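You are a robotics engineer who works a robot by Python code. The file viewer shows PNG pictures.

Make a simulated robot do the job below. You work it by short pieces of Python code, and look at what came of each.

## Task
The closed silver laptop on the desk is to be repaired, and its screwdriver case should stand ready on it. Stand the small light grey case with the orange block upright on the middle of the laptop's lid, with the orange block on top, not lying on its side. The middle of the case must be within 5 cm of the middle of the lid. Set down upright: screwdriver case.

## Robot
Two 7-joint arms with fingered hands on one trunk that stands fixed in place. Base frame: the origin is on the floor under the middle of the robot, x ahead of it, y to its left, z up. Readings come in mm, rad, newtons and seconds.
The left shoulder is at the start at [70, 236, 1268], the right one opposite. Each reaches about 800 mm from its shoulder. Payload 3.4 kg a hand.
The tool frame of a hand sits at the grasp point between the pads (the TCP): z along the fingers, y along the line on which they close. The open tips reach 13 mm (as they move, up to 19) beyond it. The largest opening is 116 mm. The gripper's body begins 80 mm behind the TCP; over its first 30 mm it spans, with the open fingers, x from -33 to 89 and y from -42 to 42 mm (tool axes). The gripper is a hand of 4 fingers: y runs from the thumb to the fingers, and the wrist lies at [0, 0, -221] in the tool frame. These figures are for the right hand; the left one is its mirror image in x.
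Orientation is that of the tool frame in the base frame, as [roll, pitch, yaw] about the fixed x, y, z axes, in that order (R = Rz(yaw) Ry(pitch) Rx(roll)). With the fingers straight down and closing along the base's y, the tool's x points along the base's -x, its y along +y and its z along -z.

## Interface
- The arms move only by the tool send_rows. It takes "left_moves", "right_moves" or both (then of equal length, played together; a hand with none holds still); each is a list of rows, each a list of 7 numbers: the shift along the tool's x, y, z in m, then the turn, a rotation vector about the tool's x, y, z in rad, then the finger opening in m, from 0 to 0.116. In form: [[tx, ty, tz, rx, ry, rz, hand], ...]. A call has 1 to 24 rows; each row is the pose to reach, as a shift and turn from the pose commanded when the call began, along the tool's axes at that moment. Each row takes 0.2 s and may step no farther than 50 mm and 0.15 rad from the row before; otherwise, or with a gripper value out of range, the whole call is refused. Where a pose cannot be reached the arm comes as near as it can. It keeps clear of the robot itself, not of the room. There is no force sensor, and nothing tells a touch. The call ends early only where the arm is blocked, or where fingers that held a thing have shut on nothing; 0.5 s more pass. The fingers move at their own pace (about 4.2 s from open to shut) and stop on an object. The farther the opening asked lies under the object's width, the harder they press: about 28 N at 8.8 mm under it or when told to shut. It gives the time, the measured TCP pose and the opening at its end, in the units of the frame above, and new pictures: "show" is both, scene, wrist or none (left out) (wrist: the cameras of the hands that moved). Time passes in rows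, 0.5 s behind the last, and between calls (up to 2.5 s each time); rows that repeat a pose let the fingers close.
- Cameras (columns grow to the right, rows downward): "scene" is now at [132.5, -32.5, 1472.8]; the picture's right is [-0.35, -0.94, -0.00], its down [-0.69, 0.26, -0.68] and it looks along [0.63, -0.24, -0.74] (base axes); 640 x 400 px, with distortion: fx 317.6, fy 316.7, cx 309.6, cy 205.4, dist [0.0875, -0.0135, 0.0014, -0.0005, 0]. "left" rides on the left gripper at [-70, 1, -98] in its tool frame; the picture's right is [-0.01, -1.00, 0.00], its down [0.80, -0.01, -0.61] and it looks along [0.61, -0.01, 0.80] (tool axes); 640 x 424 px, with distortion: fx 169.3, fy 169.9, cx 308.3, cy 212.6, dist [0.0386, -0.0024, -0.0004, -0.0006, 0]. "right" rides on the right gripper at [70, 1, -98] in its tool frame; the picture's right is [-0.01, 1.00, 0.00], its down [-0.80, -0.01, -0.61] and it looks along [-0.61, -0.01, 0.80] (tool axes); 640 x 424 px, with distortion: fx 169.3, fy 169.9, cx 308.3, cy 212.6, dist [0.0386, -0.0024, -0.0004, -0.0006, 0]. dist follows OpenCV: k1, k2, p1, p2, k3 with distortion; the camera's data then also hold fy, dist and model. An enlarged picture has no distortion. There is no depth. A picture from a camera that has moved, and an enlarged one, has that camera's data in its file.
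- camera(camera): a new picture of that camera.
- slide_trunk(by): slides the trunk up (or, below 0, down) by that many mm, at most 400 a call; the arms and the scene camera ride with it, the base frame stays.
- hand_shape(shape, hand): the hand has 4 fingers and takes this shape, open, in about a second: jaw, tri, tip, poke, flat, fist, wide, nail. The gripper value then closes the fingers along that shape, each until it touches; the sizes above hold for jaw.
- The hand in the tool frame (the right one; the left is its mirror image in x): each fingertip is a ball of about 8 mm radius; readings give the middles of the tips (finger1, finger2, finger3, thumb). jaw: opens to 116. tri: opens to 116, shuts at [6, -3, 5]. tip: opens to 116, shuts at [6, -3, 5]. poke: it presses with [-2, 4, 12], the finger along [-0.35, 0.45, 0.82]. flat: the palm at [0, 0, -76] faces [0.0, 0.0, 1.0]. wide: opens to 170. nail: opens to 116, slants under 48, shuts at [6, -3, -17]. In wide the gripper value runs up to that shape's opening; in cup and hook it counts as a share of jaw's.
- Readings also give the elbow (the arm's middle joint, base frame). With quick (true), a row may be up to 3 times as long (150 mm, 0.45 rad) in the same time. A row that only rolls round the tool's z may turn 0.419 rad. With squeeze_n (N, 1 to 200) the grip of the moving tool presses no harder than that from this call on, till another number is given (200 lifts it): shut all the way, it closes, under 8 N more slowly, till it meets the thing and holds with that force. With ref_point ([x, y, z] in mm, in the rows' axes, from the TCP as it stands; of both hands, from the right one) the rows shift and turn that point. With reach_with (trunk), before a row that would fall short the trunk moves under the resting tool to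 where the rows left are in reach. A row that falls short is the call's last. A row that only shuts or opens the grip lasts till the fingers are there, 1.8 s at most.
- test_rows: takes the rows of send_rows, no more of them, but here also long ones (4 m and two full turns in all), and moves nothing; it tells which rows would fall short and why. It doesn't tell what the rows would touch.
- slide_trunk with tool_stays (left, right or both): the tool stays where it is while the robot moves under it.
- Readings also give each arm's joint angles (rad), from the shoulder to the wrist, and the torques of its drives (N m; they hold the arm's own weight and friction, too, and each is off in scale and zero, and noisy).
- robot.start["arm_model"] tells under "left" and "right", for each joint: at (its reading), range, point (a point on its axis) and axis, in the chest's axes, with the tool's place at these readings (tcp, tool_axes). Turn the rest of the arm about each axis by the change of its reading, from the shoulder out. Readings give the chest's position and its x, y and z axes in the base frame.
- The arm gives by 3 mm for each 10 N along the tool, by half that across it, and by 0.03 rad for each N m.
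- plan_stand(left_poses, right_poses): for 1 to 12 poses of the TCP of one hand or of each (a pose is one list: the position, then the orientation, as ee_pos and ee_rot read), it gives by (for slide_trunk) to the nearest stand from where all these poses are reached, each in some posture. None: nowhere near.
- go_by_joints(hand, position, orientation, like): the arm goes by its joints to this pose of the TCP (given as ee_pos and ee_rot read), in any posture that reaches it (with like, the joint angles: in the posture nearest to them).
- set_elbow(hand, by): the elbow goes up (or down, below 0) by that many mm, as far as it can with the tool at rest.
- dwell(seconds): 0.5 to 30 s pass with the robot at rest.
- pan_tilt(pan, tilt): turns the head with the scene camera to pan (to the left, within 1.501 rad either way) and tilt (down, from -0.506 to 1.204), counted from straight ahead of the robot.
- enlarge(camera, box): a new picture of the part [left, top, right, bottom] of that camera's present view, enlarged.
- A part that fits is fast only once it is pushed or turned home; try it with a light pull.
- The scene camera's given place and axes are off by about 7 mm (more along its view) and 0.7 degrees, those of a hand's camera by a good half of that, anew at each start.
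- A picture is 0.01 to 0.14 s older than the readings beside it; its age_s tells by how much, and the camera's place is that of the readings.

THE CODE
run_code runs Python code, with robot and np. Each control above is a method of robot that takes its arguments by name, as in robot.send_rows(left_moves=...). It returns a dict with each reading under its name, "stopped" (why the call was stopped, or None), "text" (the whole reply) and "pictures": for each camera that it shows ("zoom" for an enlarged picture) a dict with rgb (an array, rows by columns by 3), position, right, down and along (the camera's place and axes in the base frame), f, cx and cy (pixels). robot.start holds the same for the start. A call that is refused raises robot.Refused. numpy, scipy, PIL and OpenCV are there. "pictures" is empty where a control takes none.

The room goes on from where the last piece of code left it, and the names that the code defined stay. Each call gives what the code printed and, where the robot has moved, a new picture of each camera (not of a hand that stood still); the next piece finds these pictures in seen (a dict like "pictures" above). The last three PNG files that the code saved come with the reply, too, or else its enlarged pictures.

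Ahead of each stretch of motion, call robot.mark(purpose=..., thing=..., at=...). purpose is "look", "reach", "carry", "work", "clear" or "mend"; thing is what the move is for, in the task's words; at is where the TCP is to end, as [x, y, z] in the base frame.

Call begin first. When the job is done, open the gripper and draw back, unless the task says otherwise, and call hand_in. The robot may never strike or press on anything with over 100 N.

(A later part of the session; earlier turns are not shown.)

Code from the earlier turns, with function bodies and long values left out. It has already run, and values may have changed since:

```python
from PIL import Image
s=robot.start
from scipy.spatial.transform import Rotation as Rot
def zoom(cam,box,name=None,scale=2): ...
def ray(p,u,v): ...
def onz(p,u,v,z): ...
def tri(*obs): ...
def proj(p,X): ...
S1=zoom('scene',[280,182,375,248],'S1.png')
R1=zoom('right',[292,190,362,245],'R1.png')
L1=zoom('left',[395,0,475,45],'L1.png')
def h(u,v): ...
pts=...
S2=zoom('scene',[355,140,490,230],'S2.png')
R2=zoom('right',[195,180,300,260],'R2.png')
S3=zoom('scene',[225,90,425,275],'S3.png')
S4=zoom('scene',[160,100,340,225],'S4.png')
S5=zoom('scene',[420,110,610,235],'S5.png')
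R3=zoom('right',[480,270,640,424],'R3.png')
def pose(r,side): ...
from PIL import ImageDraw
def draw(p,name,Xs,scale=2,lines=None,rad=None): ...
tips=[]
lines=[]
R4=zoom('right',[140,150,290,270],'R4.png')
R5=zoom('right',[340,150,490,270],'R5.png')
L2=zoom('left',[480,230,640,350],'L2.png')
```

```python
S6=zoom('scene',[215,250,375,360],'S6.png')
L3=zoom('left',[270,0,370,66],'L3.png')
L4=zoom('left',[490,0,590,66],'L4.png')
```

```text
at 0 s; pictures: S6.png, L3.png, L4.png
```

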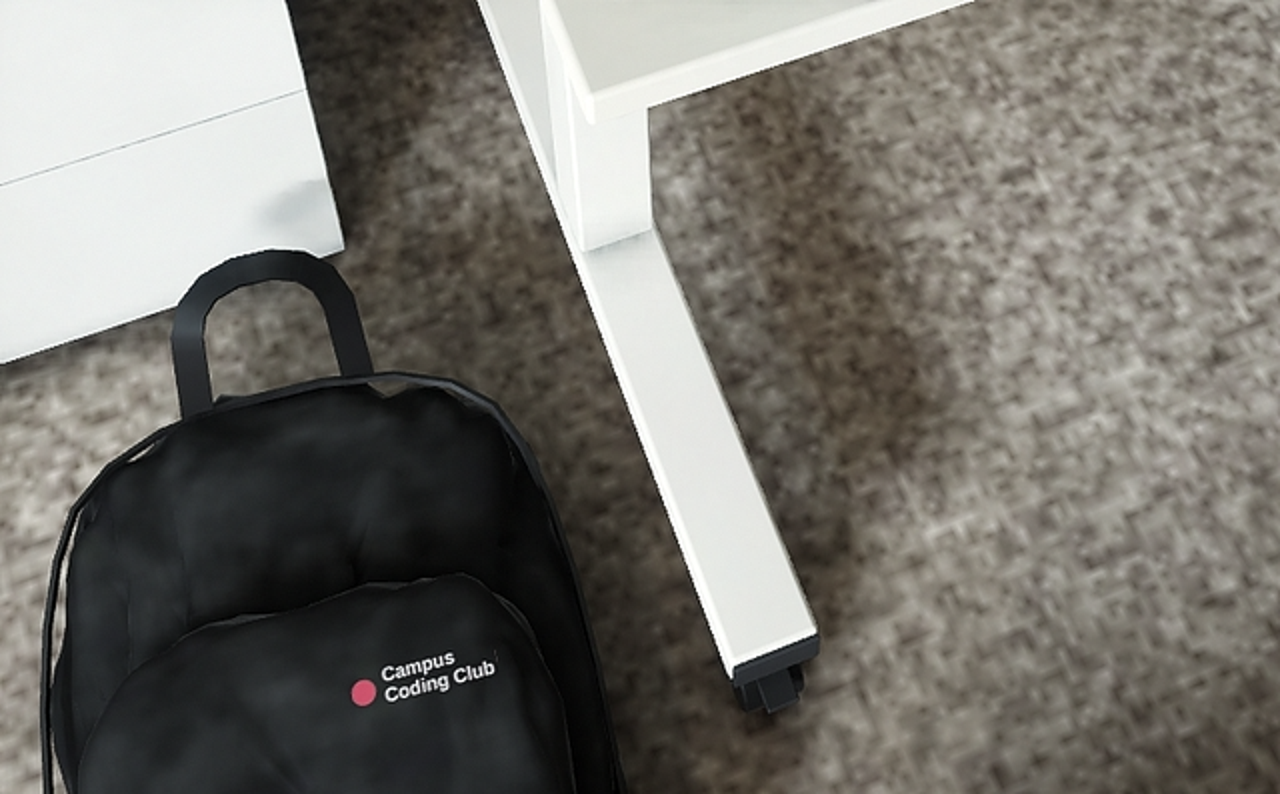

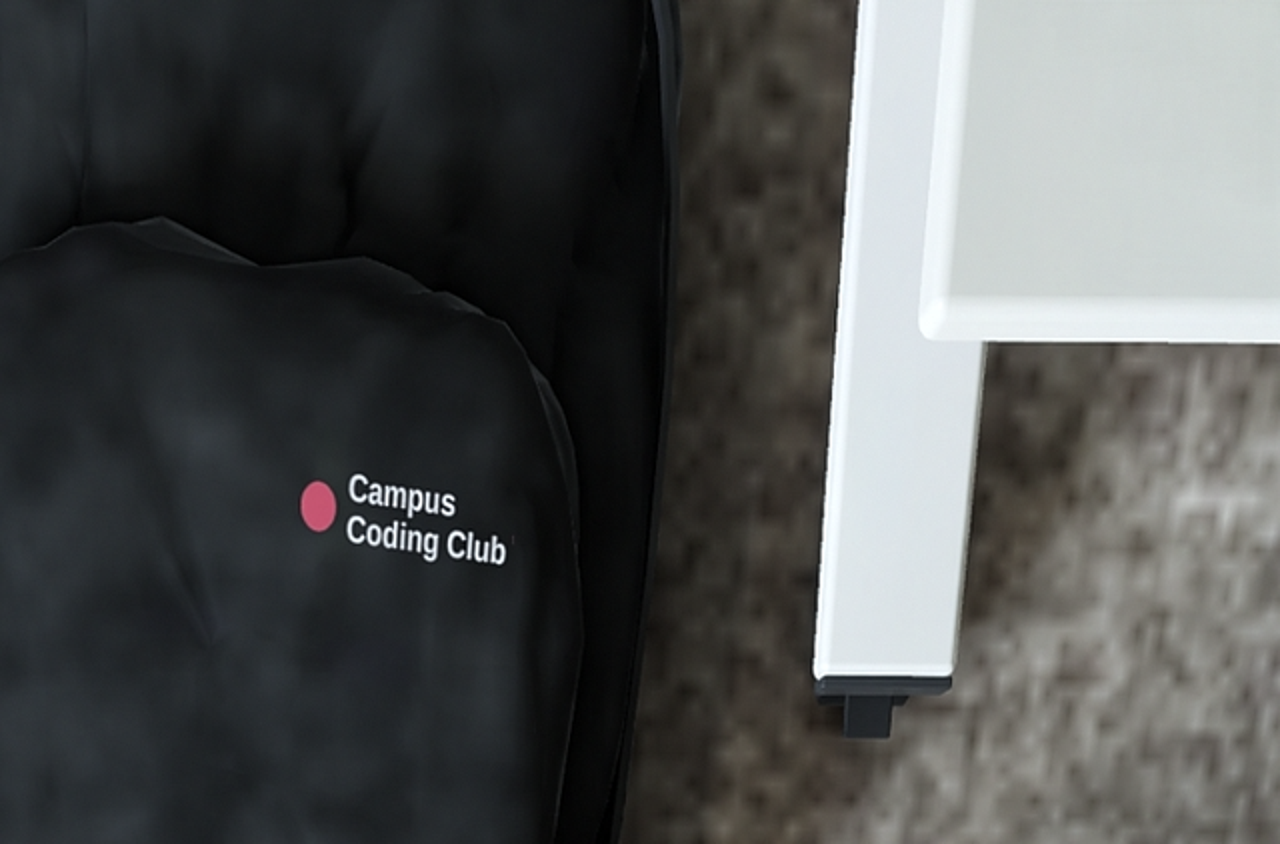

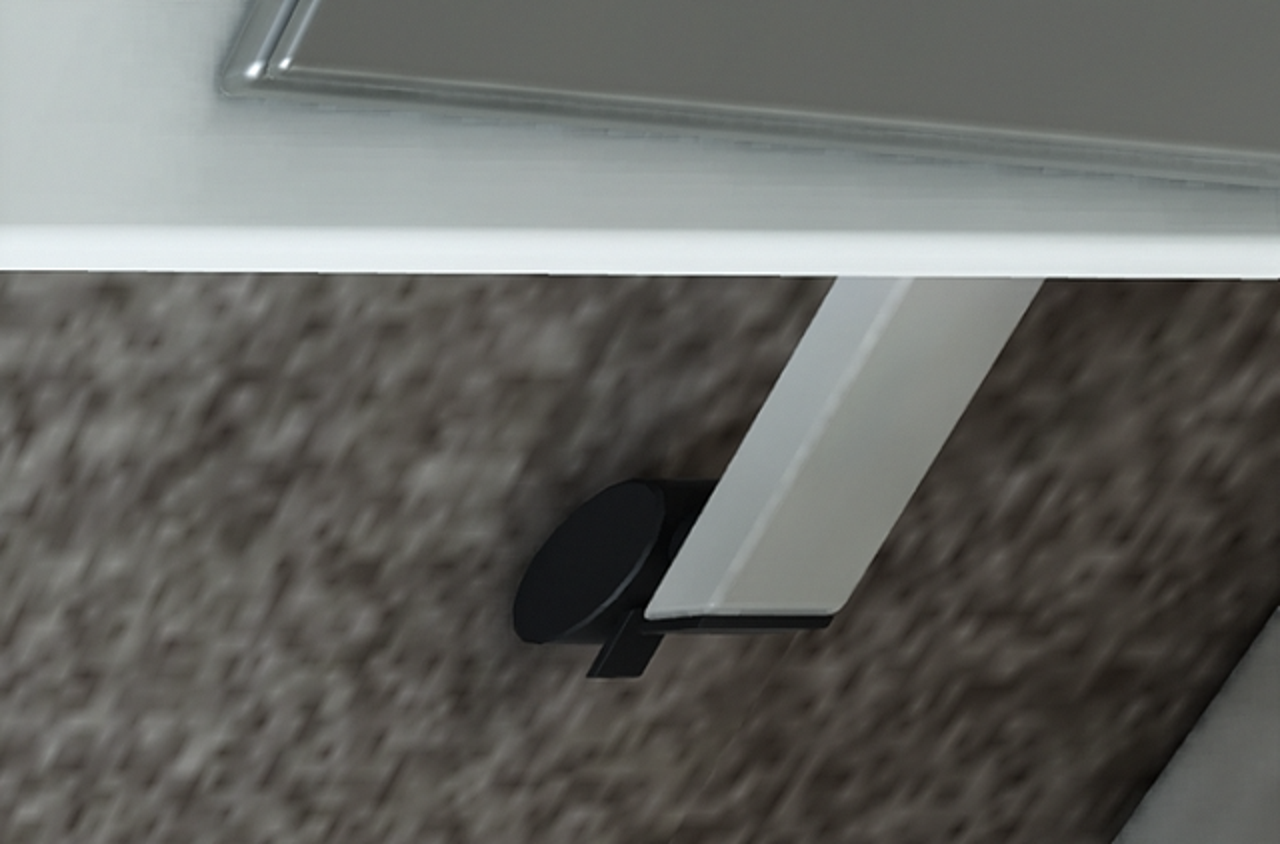

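```python
from scipy.optimize import least_squares
for p in (S1,S2,S3,S4,S5,S6): p['cam']='scene'
for p in (R1,R2,R3,R4,R5): p['cam']='right'
for p in (L1,L2,L3,L4): p['cam']='left'
def corr(p,c):
    B=np.stack([p['right'],p['down'],p['along']],1)
    U,_,Vt=np.linalg.svd(B);B=U@Vt
    q=dict(p); q['position']=np.array(p['position'])+B@c[:3]
    B2=B@Rot.from_rotvec(c[3:]*1e-3).as_matrix()
    q['right'],q['down'],q['along']=B2.T
    return q
obs={}  # name -> list of (pic,u,v,sigma) in 2x px
for k in ['tea top FL','tea top FR','tea top BR','tea top BL','tea bot FL','tea bot FR','key head']:
    a,b=pts[k]; obs[k]=[(S1,*a,2),(R1,*b,2)]
obs['logo top']=[(S2,641,388,1.5),(R2,522,434,1.5)]
obs['logo L']=[(S2,646,437,1.5),(R2,541,390,1.5)]
obs['logo R']=[(S2,703,423,1.5),(R2,477,388,1.5)]
obs['lap FL']=[(S2,412,707,2),(R2,889,214,2),(L4,290,64,5)]
obs['lap BL']=[(S2,168,328,3),(R2,924,595,3)]
obs['dot']=[(S6,363.5,693,1.5),(R5,258,21,1.5),(L3,318,506,2)]
obs['desk corner']=[(S6,594,96,3),(R1,1146,66,4),(L3,944,303,5)]
obs['cab']=[(S6,344,249,2),(R5,133,267,2)]
known=[(S4,295,683,tips[1],8),(S4,1008,498,tips[2],8),(S5,212,542,tips[5],8),(S5,340,680,tips[4],8),(S5,738,383,tips[6],8),(S5,882,498,tips[7],8),
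(R3,735,130,tips[2],12),(R3,582,234,tips[3],12),
(R4,553,222,tips[7],10),(R4,683,519,tips[6],10),(R5,566,218,tips[4],10),(R5,456,516,tips[5],10),
(L2,422,215,tips[5],12),(L2,1035,355,tips[7],15)]
cams=['scene','right','left']
same=[['tea top FL','tea top FR','tea top BR','tea top BL'],['tea bot FL','tea bot FR',('key head',-2.2),('desk corner',0.5)],['logo top','logo L','logo R','lap FL','lap BL']]
def BA(verbose=True):
    names=list(obs)
    X0=np.array([tri(*[(o[0],*h(o[1],o[2])) for o in obs[n]])[0] for n in names])
    def res(x,det=False):
        C={c:x[6*i:6*i+6] for i,c in enumerate(cams)}
        X=dict(zip(names,x[18:].reshape(-1,3)));r=[];lab=[]
        for n in names:
            for p,u,v,sg in obs[n]:
                r.append((proj(corr(p,C[p['cam']]),X[n])[0]-h(u,v))*2/sg);lab.append(n+' '+p['cam'])
        for p,u,v,P,sg in known:
            r.append((proj(corr(p,C[p['cam']]),P)[0]-h(u,v))*2/sg);lab.append('tip '+p['cam'])
        for g in same:
            z=np.array([X[a][2] if isinstance(a,str) else X[a[0]][2]+a[1] for a in g]); r.append((z-z.mean())/0.7);lab.append('level')
        r.append(C['scene']/[5,5,8,9,9,9]);r.append(C['right']/[3,3,4,6,6,6]);r.append(C['left']/[3,3,4,6,6,6]);lab+=cams
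        if det: return list(zip(lab,r))
        return np.concatenate(r)
    o=least_squares(res,np.r_[np.zeros(18),X0.ravel()])
    cov=np.linalg.inv(o.jac.T@o.jac);sd=np.sqrt(np.diag(cov))
    C={c:o.x[6*i:6*i+6] for i,c in enumerate(cams)};X=dict(zip(names,o.x[18:].reshape(-1,3)))
    if verbose:
        print(o.cost,C)
        for i,n in enumerate(names): print(n,X[n],sd[18+3*i:21+3*i])
        print([(l,r) for l,r in res(o.x,True) if np.abs(r).max()>1.3])
    return C,X
C,X=BA()
cc=lambda p: corr(p,C[p['cam']])
for k,(a,b) in pts.items():
    print(k,*tri((cc(S1),*h(*a)),(cc(R1),*h(*b))))
```

```text
13.30926790982016 {'scene': array([ 0.1,  5.1, -5.2, -9.6, 12.6,  3. ]), 'right': array([ 1.9, -1.3, -2.8, -4.6,  4.4, -1.4]), 'left': array([ 0.4,  0.6,  6. , -0.9, -1.9,  7.5])}
tea top FL [ 616.5 -189.8  854.8] [2.2 1.4 2.4]
tea top FR [ 605.9 -257.3  855. ] [2.2 1.4 2.3]
tea top BR [ 668.3 -267.2  855.1] [2.5 1.5 2.4]
tea top BL [ 679.7 -199.4  854.6] [2.6 1.5 2.4]
tea bot FL [ 616.2 -189.3  745.8] [2.6 1.6 3.1]
tea bot FR [ 605.5 -257.2  745.9] [2.6 1.6 3.1]
key head [ 741.1 -399.6  747.4] [3.5 2.2 3.2]
logo top [ 682.1 -636.7  758.1] [3.8 3.5 4.1]
logo L [ 660.  -623.6  758.1] [3.6 3.4 4. ]
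logo R [ 658.8 -647.6  757.9] [3.6 3.5 4.1]
lap FL [ 581.6 -479.1  757.8] [2.9 2.4 3.9]
lap BL [ 772.8 -490.5  757.9] [4.4 2.8 4. ]
dot [609.9  -4.9 150.8] [ 4.9  3.5 10.1]
desk corner [ 565.1 -147.3  745.1] [2.5 1.7 3.1]
cab [948.8 -66.9  17.3] [10.6  4.3 17.1]
[('scene', array([ 0. ,  1. , -0.6, -1.1,  1.4,  0.3])), ('left', array([ 0.1,  0.2,  1.5, -0.1, -0.3,  1.3]))]
tea top FL [ 616.6 -189.8  854.5] [0.1, 0.1]
tea top FR [ 605.8 -257.3  855.2] [0.1, 0.1]
tea top BR [ 667.6 -267.1  855.9] [0.1, 0.1]
tea top BL [ 680.2 -199.4  854. ] [0.1, 0.1]
tea bot FL [ 615.6 -189.3  746.6] [0.1, 0.1]
tea bot FR [ 604.8 -257.1  747. ] [0.2, 0.2]
key head [ 743.8 -400.6  744.2] [0.1, 0.1]
orange top front right [ 572.6 -350.7  791.4] [0.7, 0.7]
orange top front left [ 581.9 -332.   786.4] [0.5, 0.5]
orange top back right [ 613.  -365.8  793.2] [0.1, 0.1]
orange top back left [ 621.4 -345.9  791.1] [0.3, 0.3]
grey top FR [ 581.5 -323.4  795.9] [1.5, 1.5]
grey top FL [ 607.  -264.2  788. ] [0.9, 0.9]
grey top BR [ 669.9 -354.7  795.8] [0.5, 0.5]
grey top BL [ 693.2 -294.   792.2] [0.7, 0.7]
black BR [ 757.9 -360.8  774. ] [0.1, 0.1]
black BL [ 774.  -257.   772.9] [0.6, 0.6]
fin1 [ 769.7 -333.8  779.2] [0.2, 0.2]
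fin5 [ 776.  -283.9  779.8] [0.4, 0.4]
at 0 s; pictures: none, as the robot has not moved
```

```python
ZD=745.3
def sdf_box(P,c,Rm,half,r):
    q=np.abs((P-c)@Rm)-(np.array(half)-r)
    return np.linalg.norm(np.maximum(q,0),axis=-1)+np.minimum(q.max(-1),0)-r
def raymin(p,u,v,c,Rm,half,r):
    o,d=ray(p,*h(u,v));t0=(c-o)@d;t=t0+np.linspace(-90,90,721)
    return sdf_box(o+t[:,None]*d,c,Rm,half,r).min()
gs=[(S1,620,236),(S1,700,234),(S1,810,232),(S1,848,243),(S1,565,250),(S1,556,275),(S1,868,310),(S1,880,380),(S1,620,691),(S1,720,689),(S1,840,686),(S1,880,677),(S1,584,680),(S1,574,640),
(R1,460,123),(R1,550,150),(R1,650,180),(R1,680,203),(R1,693,270),(R1,686,318),(R1,640,402),(R1,560,558),(R1,530,588),(R1,480,581),(R1,400,562),(R1,320,541),(R1,288,520),(R1,284,480),(R1,288,412),(R1,425,122),
(L1,200,73),(L1,350,161),(L1,490,244),(L1,550,259),(L1,640,216),(L1,720,172),(L1,140,25)]
os_=[(S1,920,397),(S1,975,396),(S1,998,440),(S1,1012,520),(S1,1014,580),(S1,1002,650),(S1,975,671),(S1,915,671),(S1,888,410),
(R1,340,103),(R1,385,115),(R1,400,150),(R1,402,205),(R1,380,280),(R1,352,350),(R1,320,367),(R1,270,355),(R1,248,330),(R1,250,260),(R1,270,195),(R1,300,122),
(L1,640,281),(L1,700,317),(L1,780,304),(L1,900,251),(L1,980,160),(L1,1050,35)]
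def frame(psi):
    l=np.array([np.cos(psi),np.sin(psi),0]);u=np.array([np.sin(psi),-np.cos(psi),0]);return l,u,np.stack([l,u,[0,0,1.]],1)
def fitres(x):
    cx,cy,psi,L,H,T,r,ol,oL,oH,oT,orr=x
    l,u,Rm=frame(psi);c=np.array([cx,cy,ZD+T/2]);co=c+ol*l+u*(H/2+oH/2)
    return np.array([raymin(cc(p),a,b,c,Rm,[L/2,H/2,T/2],r) for p,a,b in gs]+[raymin(cc(p),a,b,co,Rm,[oL/2,oH/2,oT/2],orr) for p,a,b in os_])
o=least_squares(fitres,[638,-310,-0.35,105,72,50,8,-25,48,25,42,3],x_scale=[1,1,.02]+[1]*9,diff_step=1e-4)
box=o.x;print(np.round(box,3).tolist(),np.degrees(box[2]));print(o.fun)
zl=758
for n,(p,a,b) in {'FL':(S2,412,707),'BL':(S2,168,328),'BR':(S2,860,168),'Redge':(S2,1090,405),'Fedge':(S2,990,555)}.items(): print(n,onz(cc(p),*h(a,b),zl))
print('holder right edge',onz(cc(S1),*h(773,212),773),onz(cc(S1),*h(708,57),773),onz(cc(R1),*h(620,515),779),onz(cc(R1),*h(590,510),779),onz(cc(R1),*h(620,515),750),onz(cc(R1),*h(628,590),779),onz(cc(R1),*h(590,585),779))
```

```text
[636.979, -309.944, -0.337, 109.187, 74.273, 48.858, 8.932, -24.984, 50.174, 25.709, 47.235, 5.624] -19.304916447275467
[-0.1  0.  -0.1 -0.4 -0.2 -0.1  0.3  0.6  0.1  0.3  0.3  0.5  0.4 -0.2
  0.6  0.4  0.1  0.2  0.2  0.2 -0.2  0.2 -0.2  0.2  0.5  0.3 -0.2 -0.2
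  0.1 -0.2 -0.1 -0.3 -0.4 -0.4 -0.4 -0.5 -0.5 -0.   0.  -0.1 -0.1  0.4
  0.8  0.4  0.  -0.1  0.2  0.4 -0.3 -0.2 -0.1  0.4 -0.1  0.2 -0.1  0.2
 -0.1 -0.5 -0.5 -0.5 -0.  -0.1 -0.1 -0.3]
FL [ 581.4 -478.3  758. ]
BL [ 772.8 -490.1  758. ]
BR [ 757.  -791.3  758. ]
Redge [ 615.8 -785.4  758. ]
Fedge [ 568.3 -702.1  758. ]
holder right edge [ 702.2 -353.7  773. ] [ 758.7 -361.2  773. ] [ 681.  -272.6  779. ] [ 679.2 -280.5  779. ] [ 706.4 -268.7  750. ] [ 707.7 -269.   779. ] [ 705.8 -279.2  779. ]
at 0 s; pictures: none, as the robot has not moved
```

```python
L5=zoom('left',[330,110,640,424],'L5.png');L5['cam']='left'
R6=zoom('right',[0,0,330,150],'R6.png');R6['cam']='right'
S7=zoom('scene',[400,250,640,400],'S7.png');S7['cam']='scene'
```

```text
at 0 s; pictures: L5.png, R6.png, S7.png
```

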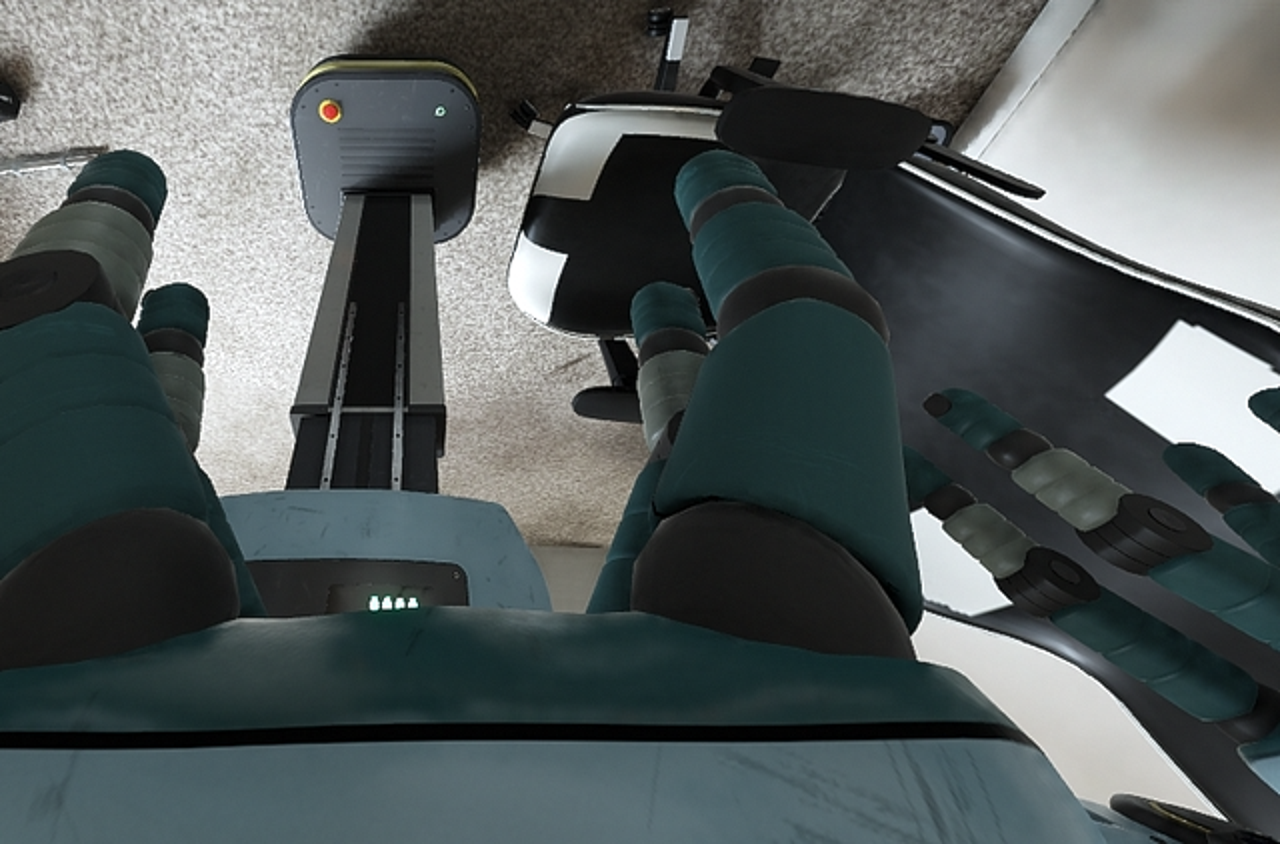

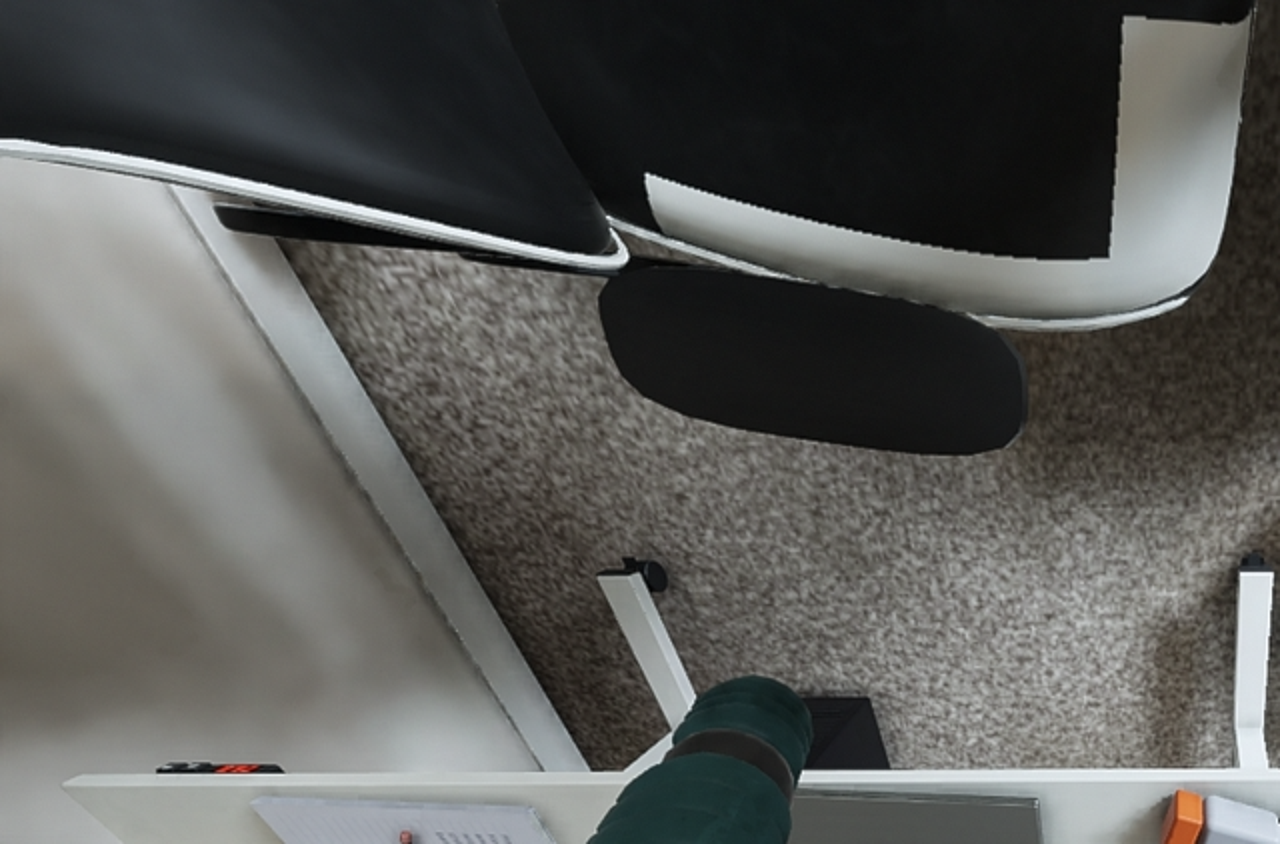

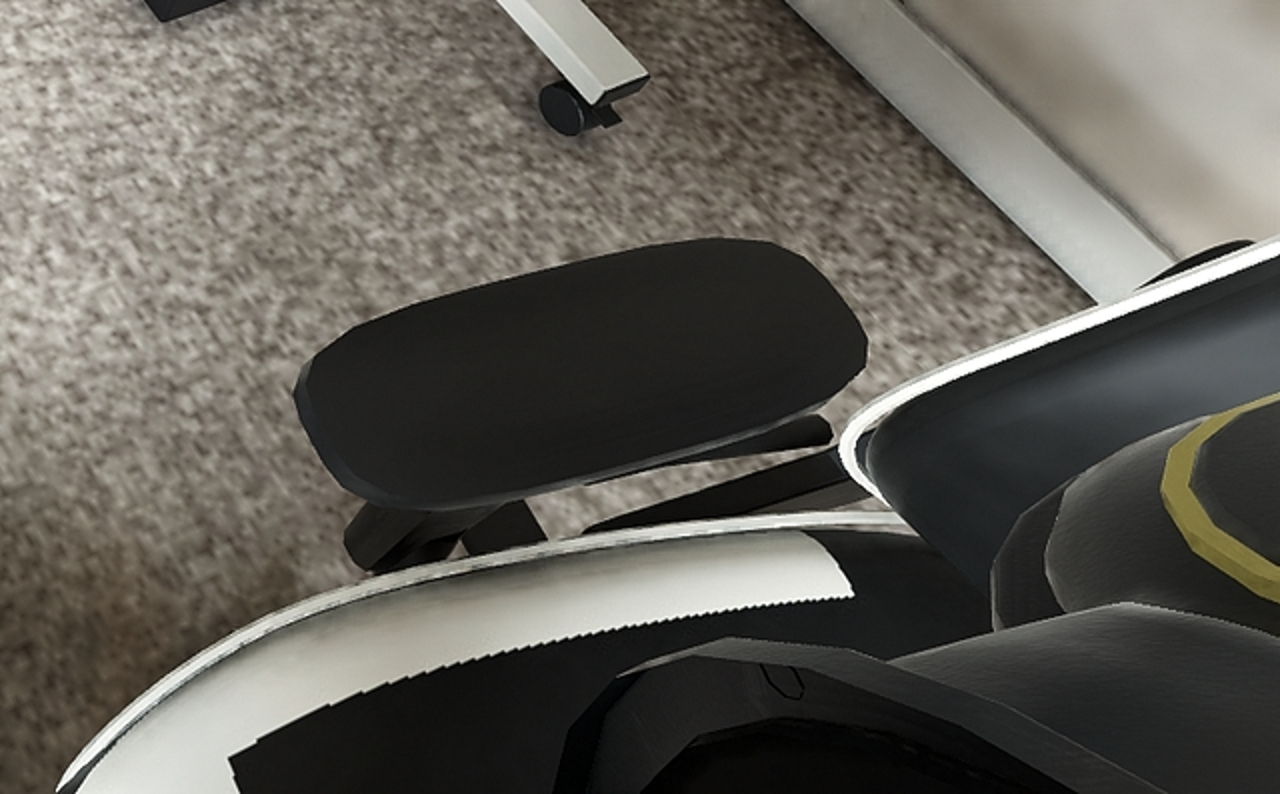

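```python
print('arm front',tri((cc(L5),*h(716,130)),(cc(R6),*h(1027,395)),(cc(S7),*h(296,400))))
print('arm rear',tri((cc(L5),*h(930,135)),(cc(R6),*h(603,330)),(cc(S7),*h(845,300))))
print('back low corner',tri((cc(R6),*h(622,262)),(cc(S7),*h(845,440))))
for uv in [(20,148),(200,180),(400,228)]:
    best=min([(tri((cc(R6),*h(*uv)),(cc(L5),*h(900+t*380,163+t*155))),t) for t in np.linspace(0,1.5,60)],key=lambda a:a[0][1][0]);print(best)
am=s['arm_model']['right'];q0=np.array(am['at']);rng=np.array(am['range']);AP=np.array(am['point']);AX=np.array(am['axis']);AX/=np.linalg.norm(AX,axis=1)[:,None]
CH=np.array(s['chest axes']).T; CP=np.array(s['chest position'])
def fk(q,dz=0):
    R=np.eye(3);t=np.zeros(3);J=[]
    for i in range(7):
        J.append(R@AP[i]+t)
        Ri=Rot.from_rotvec(AX[i]*(q[i]-q0[i])).as_matrix()
        t=t+R@(AP[i]-Ri@AP[i]);R=R@Ri
    P=R@np.array(am['tcp'])+t;Rt=R@np.array(am['tool_axes']).T
    o=CP+[0,0,dz]
    return o+CH@P,CH@Rt,np.array(J)@CH.T+o
print(fk(q0))
def ik(P,R,qi,dz=0,w=2.):
    def f(q):
        p,r,_=fk(q,dz);return np.r_[p-P,300*Rot.from_matrix(r@R.T).as_rotvec(),w*(q-qi)]
    o=least_squares(f,np.clip(qi,rng[:,0]+.051,rng[:,1]-.051),bounds=(rng[:,0]+.05,rng[:,1]-.05));return o.x,np.linalg.norm(o.fun[:6])
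Z=np.array([0,0,1.])
def Rgrasp(psi,a):
    l,u,_=frame(psi);x=u*np.cos(a)-Z*np.sin(a);z=-Z*np.cos(a)-u*np.sin(a);return np.stack([x,np.cross(z,x),z],1)
psi=box[2];l,u,Rm=frame(psi);c0=np.array([box[0],box[1],ZD])
np.set_printoptions(precision=2,suppress=True)
for a in (20,30,40):
  for dz in (-220,-280):
    Rg=Rgrasp(psi,np.radians(a));Pg=c0+8*u+Z*32
    P0,R0,_=fk(q0,dz);q=q0.copy()
    rv=Rot.from_matrix(R0.T@Rg).as_rotvec()
    for t in np.linspace(0,1,10): q,e=ik(P0+(Pg-P0)*t,R0@Rot.from_rotvec(rv*t).as_matrix(),q,dz)
    print(a,dz,'grasp',q,round(e,1),fk(q,dz)[2][3])
    for d in (-35,-50,-65):
        qq=q.copy();em=0
        for t in np.linspace(0,1,10):
            qq,e=ik(Pg+(np.array([669,-635,803])-Pg)*t+Z*70*np.sin(np.pi*t),Rgrasp(psi+(np.radians(d+90)-psi)*t,np.radians(a-90*t)),qq,dz);em=max(em,e)
        print('   place',d,qq,round(e,1),round(em,1),fk(qq,dz)[2][3])
```

```text
arm front (array([ 276.1, -435.9,  743.5]), [9.1, 9.7, 9.8])
arm rear (array([ 242. , -742.9,  690.1]), [6.7, 6.9, 0.3])
back low corner (array([ 198.2, -757.3,  606.6]), [0.1, 0.1])
((array([ 165.3, -883.3,  827. ]), [0.4, 0.4]), np.float64(0.5084745762711864))
((array([ 171.7, -855. ,  781.3]), [0.2, 0.2]), np.float64(0.35593220338983056))
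((array([ 187.3, -801.4,  734.8]), [0.8, 0.8]), np.float64(0.17796610169491528))
(array([ 299. , -341.8, 1197.6]), array([[-1.,  0.,  0.],
       [ 0.,  1., -0.],
       [-0., -0., -1.]]), array([[  69.5, -168.3, 1268.2],
       [  69.5, -235.2, 1268.2],
       [  58. , -315.2, 1282.2],
       [  56.4, -503.2, 1328.7],
       [ 142.9, -466.5, 1366.3],
       [ 298.7, -341.8, 1419.1],
       [ 298.7, -341.8, 1364.1]]))
20 -220 grasp [ 1.19  0.52 -0.75  0.66  1.21 -1.55 -2.83] 0.1 [ 306.36 -355.42  976.93]
   place -35 [ 1.6   0.96 -2.34  0.95  0.1  -0.45 -2.53] 0.1 57.5 [ 244.45 -446.84 1032.53]
   place -50 [ 1.62  0.75 -2.52  0.84  0.54 -0.67 -2.61] 0.0 47.0 [ 281.43 -409.95 1034.34]
   place -65 [ 1.4   0.48 -2.52  0.33  1.04 -0.77 -2.88] 0.1 39.7 [ 312.41 -346.26  982.64]
20 -280 grasp [-1.1   2.52  0.56  1.01  2.66 -1.08 -2.88] 24.2 [ 286.19 -383.1  1070.7 ]
   place -35 [-1.1   2.43  0.01  1.11  0.18 -0.4  -2.04] 3.8 69.7 [ 267.99 -412.85 1056.58]
   place -50 [-1.1   2.52  0.05  1.13  0.74 -0.59 -2.42] 18.3 58.5 [ 280.96 -394.25 1063.18]
   place -65 [-1.1   2.52  0.17  1.12  0.98 -0.82 -2.6 ] 44.8 51.0 [ 282.58 -391.45 1064.44]
30 -220 grasp [ 1.14  0.56 -0.64  0.64  1.32 -1.52 -2.92] 0.1 [ 298.17 -365.16  967.84]
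   place -35 [ 1.72  0.9  -2.52  0.9   0.67 -0.32 -2.95] 3.4 87.4 [ 253.69 -439.4  1052.75]
   place -50 [ 1.67  0.76 -2.52  0.81  0.9  -0.58 -2.95] 3.4 72.9 [ 280.22 -411.93 1046.62]
   place -65 [ 1.58  0.6  -2.52  0.59  1.12 -0.78 -2.95] 12.8 60.0 [ 305.01 -375.49 1026.02]
30 -280 grasp [ 1.22  0.59 -0.64  0.72  1.33 -1.63 -2.83] 0.0 [ 299.71 -372.89  927.51]
   place -35 [ 1.88  0.99 -2.52  1.06  0.58 -0.42 -2.95] 24.8 99.4 [ 232.98 -454.55 1016.58]
   place -50 [ 1.86  0.85 -2.52  1.    0.81 -0.68 -2.95] 18.2 83.4 [ 260.66 -430.35 1020.13]
   place -65 [ 1.77  0.68 -2.52  0.79  1.04 -0.88 -2.95] 18.5 69.1 [ 292.57 -394.73 1008.98]
40 -220 grasp [ 1.07  0.64 -0.68  0.7   1.57 -1.45 -2.95] 7.9 [ 281.96 -384.79  958.07]
   place -35 [ 1.74  0.93 -2.52  0.98  0.68 -0.34 -2.95] 48.8 117.4 [ 246.93 -445.25 1054.76]
   place -50 [ 1.74  0.83 -2.52  0.94  0.92 -0.6  -2.95] 42.8 98.6 [ 267.4  -425.89 1058.99]
   place -65 [ 1.7   0.7  -2.52  0.79  1.15 -0.79 -2.95] 41.1 82.4 [ 291.02 -398.14 1052.34]
40 -280 grasp [ 1.16  0.61 -0.55  0.69  1.44 -1.59 -2.91] 0.1 [ 292.47 -379.85  917.49]
   place -35 [ 1.87  0.99 -2.52  1.09  0.63 -0.42 -2.95] 70.0 129.1 [ 232.36 -455.23 1014.83]
   place -50 [ 1.89  0.89 -2.52  1.07  0.86 -0.7  -2.95] 58.8 109.9 [ 253.04 -436.82 1024.36]
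   place -65 [ 1.85  0.75 -2.52  0.92  1.1  -0.88 -2.95] 50.7 92.1 [ 278.57 -410.25 1024.09]
at 0 s; pictures: none, as the robot has not moved
```

```python
def Rg_(psi,a):
    l,u,_=frame(psi);x=-u*np.cos(a)+Z*np.sin(a);z=-Z*np.cos(a)-u*np.sin(a);return np.stack([x,np.cross(z,x),z],1)
a=40
for dz in (-250,-280):
    Rg=Rg_(psi,np.radians(a));Pg=c0+12*u+Z*27;Ppre=Pg+30*u+85*Z
    P0,R0,_=fk(q0,dz);q=q0.copy()
    rv=Rot.from_matrix(R0.T@Rg).as_rotvec();print(np.linalg.norm(rv))
    for t in np.linspace(0,1,8):
        q,e=ik(P0+(Ppre-P0)*t,R0@Rot.from_rotvec(rv*t).as_matrix(),q,dz);print(' ',q,round(e,1),fk(q,dz)[2][3])
    q,e=ik(Pg,Rg,q,dz)
    print(a,dz,'grasp',q,round(e,1),fk(q,dz)[2][3])
    for d in (-25,-35,-50):
        qq=q.copy();em=0
        for t in np.linspace(0,1,10):
            qq,e=ik(Pg+(np.array([669,-635,803])-Pg)*t+np.array([-40,0,70])*np.sin(np.pi*t),Rg_(psi+(np.radians(d+90)-psi)*t,np.radians(a-90*t)),qq,dz);em=max(em,e)
        print('   place',d,qq,round(e,1),round(em,1),fk(qq,dz)[2][3])
eul=lambda R: Rot.from_matrix(R).as_euler('xyz').tolist()
print(robot.plan_stand(right_poses=[Ppre.tolist()+eul(Rg),Pg.tolist()+eul(Rg),[669,-635,805]+eul(Rg_(np.radians(55),np.radians(-50)))])['text'])
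```

```text
1.9911979915936724
  [ 0.69  1.79 -0.18  2.28  2.05 -1.83 -0.89] 0.0 [  56.43 -503.21 1078.68]
  [ 0.18  1.95  0.1   2.07  2.15 -1.62 -0.8 ] 0.0 [  79.29 -488.03 1126.08]
  [-0.13  2.07  0.21  1.86  2.29 -1.49 -0.71] 0.0 [ 115.39 -472.76 1149.01]
  [-0.38  2.16  0.29  1.64  2.45 -1.41 -0.62] 0.0 [ 154.26 -458.48 1154.61]
  [-0.61  2.23  0.36  1.41  2.62 -1.37 -0.52] 0.0 [ 191.96 -444.75 1147.57]
  [-0.81  2.3   0.42  1.18  2.79 -1.35 -0.4 ] 0.0 [ 226.92 -430.54 1130.89]
  [-1.06  2.32  0.64  0.95  2.81 -1.35 -0.19] 0.0 [ 255.27 -422.86 1095.09]
  [-1.1   2.3   0.7   0.97  2.81 -1.19  0.07] 23.8 [ 254.59 -426.53 1087.27]
40 -250 grasp [-1.1   2.29  0.59  1.21  2.81 -0.9   0.08] 54.1 [ 251.81 -430.38 1083.81]
   place -25 [-1.1   2.39  0.04  0.93  2.81 -0.16 -1.67] 16.9 54.1 [ 260.77 -421.91 1082.95]
   place -35 [-1.1   2.46  0.    0.96  2.06 -0.19 -0.72] 17.4 54.1 [ 272.48 -406.79 1088.84]
   place -50 [-1.1   2.52  0.05  0.98  1.66 -0.41 -0.15] 28.3 54.1 [ 280.84 -394.44 1093.11]
1.9911979915936724
  [ 0.69  1.79 -0.18  2.28  2.05 -1.83 -0.89] 0.0 [  56.43 -503.21 1048.68]
  [ 0.17  1.96  0.1   2.07  2.16 -1.62 -0.81] 0.0 [  78.84 -486.72 1099.12]
  [-0.13  2.08  0.22  1.85  2.31 -1.51 -0.72] 0.0 [ 114.7  -470.77 1122.8 ]
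  [-0.37  2.17  0.3   1.62  2.47 -1.44 -0.62] 0.0 [ 153.04 -456.01 1129.3 ]
  [-0.58  2.25  0.36  1.39  2.63 -1.4  -0.51] 0.0 [ 190.24 -441.94 1123.56]
  [-0.78  2.32  0.42  1.16  2.8  -1.39 -0.38] 0.0 [ 224.9  -427.57 1108.56]
  [-1.02  2.34  0.64  0.92  2.81 -1.4  -0.16] 0.0 [ 253.66 -420.42 1074.31]
  [-1.1   2.33  0.74  0.88  2.81 -1.28  0.09] 16.7 [ 260.15 -419.61 1060.89]
40 -280 grasp [-1.1   2.3   0.63  1.15  2.81 -0.98  0.09] 42.5 [ 254.42 -427.19 1055.9 ]
   place -25 [-1.1   2.39  0.08  0.85  2.81 -0.25 -1.69] 5.3 42.5 [ 262.16 -420.2  1053.71]
   place -35 [-1.1   2.47  0.02  0.87  2.31 -0.26 -0.98] 5.3 42.5 [ 274.37 -404.12 1059.81]
   place -50 [-1.1   2.52  0.09  0.9   1.79 -0.47 -0.32] 16.6 42.5 [ 281.45 -393.44 1063.51]
by: None
at 0 s; pictures: scene
```

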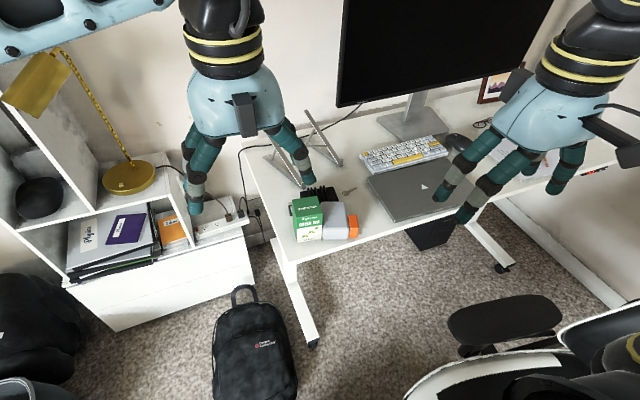

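```python
def ps(*PR): return robot.plan_stand(right_poses=[list(map(float,P))+eul(R) for P,R in PR])['by']
for a in (30,35,40,45):
    Rg=Rg_(psi,np.radians(a))
    print(a,'grasp',ps((Pg,Rg)),'pre',ps((Ppre,Rg)),'pre-20',ps((Ppre-20*l,Rg)),'place',[ps(([669,-635,805],Rg_(np.radians(d+90),np.radians(a-90)))) for d in (-25,-35,-50)])
```

```text
30 grasp None pre None pre-20 -200.0 place [-300.0, -300.0, -300.0]
35 grasp None pre None pre-20 -200.0 place [-300.0, -300.0, -300.0]
40 grasp None pre None pre-20 -200.0 place [None, -300.0, None]
45 grasp None pre None pre-20 -200.0 place [None, None, None]
at 0 s; pictures: scene
```

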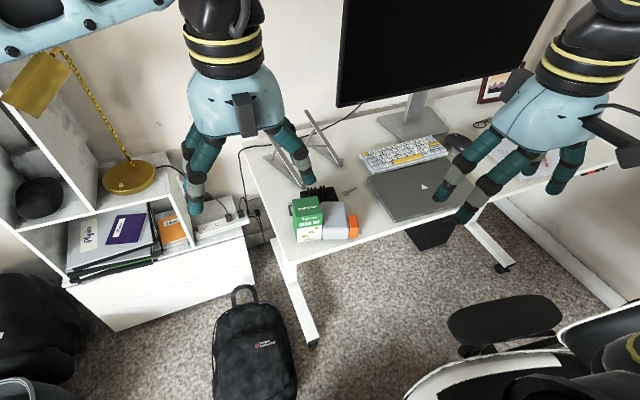

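```python
def rows_from(P0,R0,poses):
    out=[]
    for P,R,g in poses:
        out.append([*(R0.T@(np.array(P)-P0)/1000),*Rot.from_matrix(R0.T@R).as_rotvec(),g/1000])
    return [[float(x) for x in r] for r in out]
P0,R0=pose(s,'right');SH=np.array([69.5,-235.2,1268.2])
Rg=Rg_(psi,np.radians(40))
W=Pg-221*Rg[:,2];print(W,np.linalg.norm((W-SH)[:2]))
for dl in (-20,-10,0,10):
    r=robot.test_rows(right_moves=rows_from(P0,R0,[(Pg+dl*l+Z*300,Rg,116)]));print(dl,r['text'])
r=robot.test_rows(right_moves=rows_from(P0,R0,[(Pg,Rg,116)]));print(r['text'])
for dl in (-2,-4,-6,-8,-10,-14): print(dl,ps((Pg+dl*l,Rg)))
print([(round(x,2),round(np.linalg.norm(fk(np.r_[q0[:3],x,q0[4:]])[2][5]-SH),1)) for x in np.arange(0.035,1.1,0.1)])
```

```text
[ 586.05 -455.34  941.6 ] 561.5012207515816
-20 every row is in reach
right fingertips at the last pose, as now bent (base frame): [[682.0, -320.0, 1082.0], [672.0, -347.0, 1057.0], [548.0, -304.0, 1057.0], [558.0, -276.0, 1082.0]]
-10 every row is in reach
right fingertips at the last pose, as now bent (base frame): [[692.0, -323.0, 1082.0], [682.0, -351.0, 1057.0], [557.0, -307.0, 1057.0], [567.0, -279.0, 1082.0]]
0 every row is in reach
right fingertips at the last pose, as now bent (base frame): [[701.0, -326.0, 1082.0], [691.0, -354.0, 1057.0], [567.0, -310.0, 1057.0], [576.0, -283.0, 1082.0]]
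10 every row is in reach
right fingertips at the last pose, as now bent (base frame): [[710.0, -330.0, 1082.0], [701.0, -357.0, 1057.0], [576.0, -313.0, 1057.0], [586.0, -286.0, 1082.0]]
right hand would fall short: row 1 (row 1: the arm is stretched; short by 94.0 mm and 0.349 rad; the last pose is in reach with the trunk moved by -200.0 mm; with reach_with the robot looks for a place from which the rows are in reach)
right fingertips at the last pose, as now bent (base frame): [[701.0, -327.0, 782.0], [691.0, -355.0, 757.0], [567.0, -311.0, 757.0], [577.0, -283.0, 782.0]]
-2 None
-4 None
-6 None
-8 None
-10 None
-14 -300.0
[(np.float64(0.04), np.float64(577.9)), (np.float64(0.14), np.float64(579.6)), (np.float64(0.24), np.float64(579.8)), (np.float64(0.34), np.float64(578.5)), (np.float64(0.44), np.float64(575.8)), (np.float64(0.54), np.float64(571.7)), (np.float64(0.64), np.float64(566.2)), (np.float64(0.74), np.float64(559.2)), (np.float64(0.84), np.float64(550.8)), (np.float64(0.94), np.float64(541.1)), (np.float64(1.03), np.float64(530.0))]
at 0 s; pictures: scene
```

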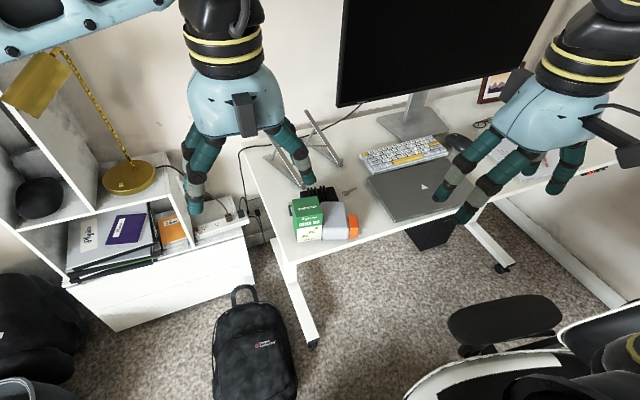

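```python
Pl=np.array([669,-635,805.])
for off in (270,300):
  for a in (35,40,45):
    for d in (-33,):
        Rg=Rg_(psi,np.radians(a))
        seq=[(Ppre-5*l,Rg,116),(Pg,Rg,116),(Pg+30*u+40*Z,Rg,116)]
        A=Pg+30*u+40*Z;B=Pl+30*Z
        for t in np.linspace(0,1,7)[1:]:
            Rt=Rg_(psi+(np.radians(d+90)-psi)*t,np.radians(a-90*t))
            Rl=Rg_(np.radians(d+90),np.radians(a-90))
            Wt=(A-221*Rg[:,2])*(1-t)+(B-221*Rl[:,2])*t
            Pt=Wt+221*Rt[:,2];Pt[2]=A[2]*(1-t)+B[2]*t+50*np.sin(np.pi*t)
            seq.append((Pt,Rt,116))
        seq+=[(Pl,Rl,116),(Pl-100*Rl[:,2],Rl,116)]
        r=robot.test_rows(right_moves=rows_from(P0,R0,[(P+Z*off,R,g) for P,R,g in seq]));print(off,a,d,r['text'].split('\n')[0])
print([p for p,_,_ in seq]);print(r.keys())
```

```text
270 35 -33 every row is in reach
270 40 -33 every row is in reach
270 45 -33 every row is in reach
300 35 -33 every row is in reach
300 40 -33 every row is in reach
300 45 -33 every row is in reach
[array([ 618.38, -347.93,  857.3 ]), array([ 633.01, -321.27,  772.3 ]), array([ 623.09, -349.58,  812.3 ]), array([ 578.53, -396.1 ,  841.08]), array([ 554.16, -457.8 ,  863.17]), array([ 554.69, -523.48,  873.65]), array([ 579.05, -581.02,  870.73]), array([ 620.67, -620.19,  856.22]), array([ 669., -635.,  835.]), array([ 669., -635.,  805.]), array([ 609.7 , -596.49,  875.71])]
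dict_keys(['stopped', 'text', 'every row is in reach', 'right fingertips at the last pose, as now bent (base frame)', 'pictures'])
at 0 s; pictures: scene
```

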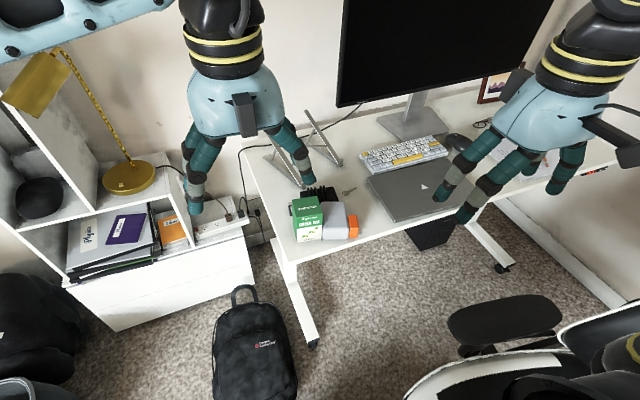

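```python
def smooth(n,k=0.3):
    t=np.linspace(0,1,2001);v=np.minimum(1,np.minimum(t,1-t)/k)+0.02;sv=np.cumsum(v);sv=(sv-sv[0])/(sv[-1]-sv[0])
    return np.interp(np.arange(1,n+1)/n,t,sv)
def line(Pa,Ra,Pb,Rb,n,g,k=0.3):
    rv=Rot.from_matrix(Ra.T@Rb).as_rotvec()
    return [(Pa+(Pb-Pa)*t,Ra@Rot.from_rotvec(rv*t).as_matrix(),g) for t in smooth(n,k)]
A=np.radians(40);Rg=Rg_(psi,A)
Ppre=Pg+30*u+80*Z-4*l
robot.mark(purpose='reach',thing='screwdriver case',at=[float(x) for x in Pg])
r=robot.slide_trunk(by=-285);print(r['stopped'],r['right_ee_pos'],r['chest position'])
r=robot.hand_shape(shape='wide',hand='right');print(r['right_fingertips'],r['right_gripper_width'])
P0,R0=pose(r,'right')
rows=rows_from(P0,R0,line(P0,R0,Ppre,Rg,18,124,k=0.22))
t=robot.test_rows(right_moves=rows);print(t['text'])
if 'every row is in reach' in t['text']:
    r=robot.send_rows(right_moves=rows);print(r['text'])
```

```text
None [301.9, -344.8, 911.2] [2.3, -2.0, 982.3]
[[19.8, 93.1, -12.7], [-18.5, 92.8, -13.1], [-18.7, -93.6, -13.7], [18.5, -90.9, -11.1]] 167.3
every row is in reach
right fingertips at the last pose, as now bent (base frame): [[708.0, -373.0, 876.0], [698.0, -400.0, 852.0], [523.0, -338.0, 851.0], [534.0, -310.0, 874.0]]
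time: 9.5
left_ee_pos: [405.3, -65.1, 929.8]
left_ee_rot: [3.141, 0.0, -3.141]
left_gripper_width: 115.6
left_shape: jaw
left_fingertips: [[-18.4, 66.3, 4.7], [19.1, 66.5, 4.6], [19.1, -66.5, 5.7], [-18.4, -65.6, 4.6]]
left_joint angles: [1.936, 0.054, -1.447, 1.395, -1.232, 1.768, -0.175]
left_joint torques: [8.86, 1.55, 3.16, -3.13, -0.21, -0.1, -0.08]
left_elbow: [326.9, 222.1, 1083.4]
right_ee_pos: [618.6, -348.9, 854.1]
right_ee_rot: [3.136, -0.693, 1.23]
right_gripper_width: 124.8
right_shape: wide
right_fingertips: [[18.9, 69.9, 2.8], [-18.7, 70.1, 1.6], [-18.9, -69.8, 2.2], [19.4, -70.1, 3.1]]
right_joint angles: [-1.162, 2.365, 0.789, 0.784, 2.815, -1.346, 0.077]
right_joint torques: [13.09, 2.64, 3.95, -2.33, 0.57, 0.05, -0.04]
right_elbow: [269.0, -411.2, 1048.7]
right joints allow a turn about the tool's z of: [2.793, -2.967]
trunk travel left (down, up): [-490.0, 450.0]
chest position: [3.3, -2.2, 983.2]
chest axes: [[1.0, 0.0, -0.0032], [0.0, 1.0, 0.0016], [0.0032, -0.0016, 1.0]]
head pan, tilt: [-0.361, 0.826]
at 10 s; pictures: scene, right, left
```

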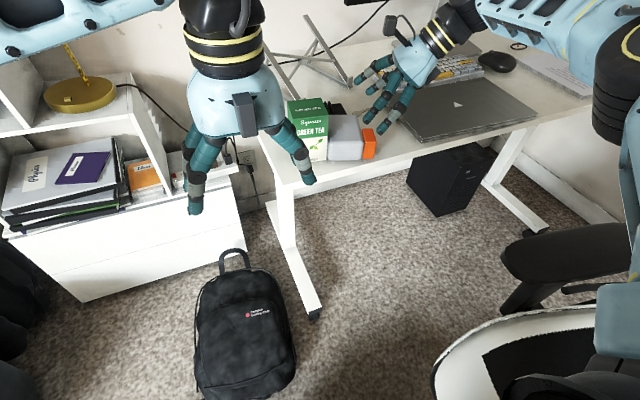

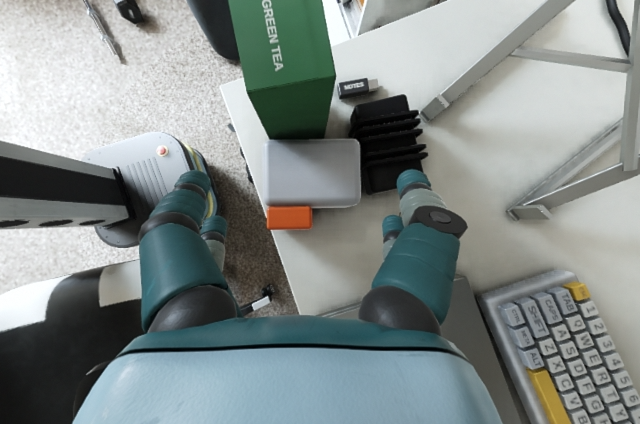

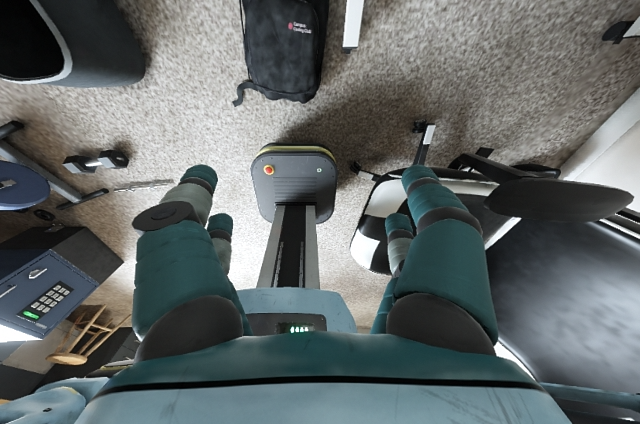

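```python
rpre=r
R7=zoom('right',[250,90,440,240],'R7.png');R7['cam']='right'
R8=zoom('right',[335,110,435,215],'R8.png');R8['cam']='right'
def gam(p,name,g=0.5):
    im=Image.fromarray((255*(p['rgb']/255.)**g).astype(np.uint8));im.resize((im.width*2,im.height*2),Image.BICUBIC).save(name)
gam(R8,'R8.png')
S8=zoom('scene',[280,50,440,170],'S8.png');S8['cam']='scene'
P0,R0=pose(r,'right')
print(robot.test_rows(right_moves=rows_from(P0,R0,line(P0,R0,Pg,Rg,6,124)))['text'])
```

```text
right hand would fall short: row 2, 3, 4, 5, 6 (row 2: joint 1, 5 at its end (1 is at the shoulder); short by 18.0 mm and 0.0 rad; another posture of the arm reaches the last pose; with reach_with the robot looks for a place from which the rows are in reach)
right fingertips at the last pose, as now bent (base frame): [[704.0, -327.0, 783.0], [694.0, -355.0, 758.0], [562.0, -309.0, 758.0], [571.0, -281.0, 782.0]]
at 10 s; pictures: scene, R7.png, R8.png, S8.png
```

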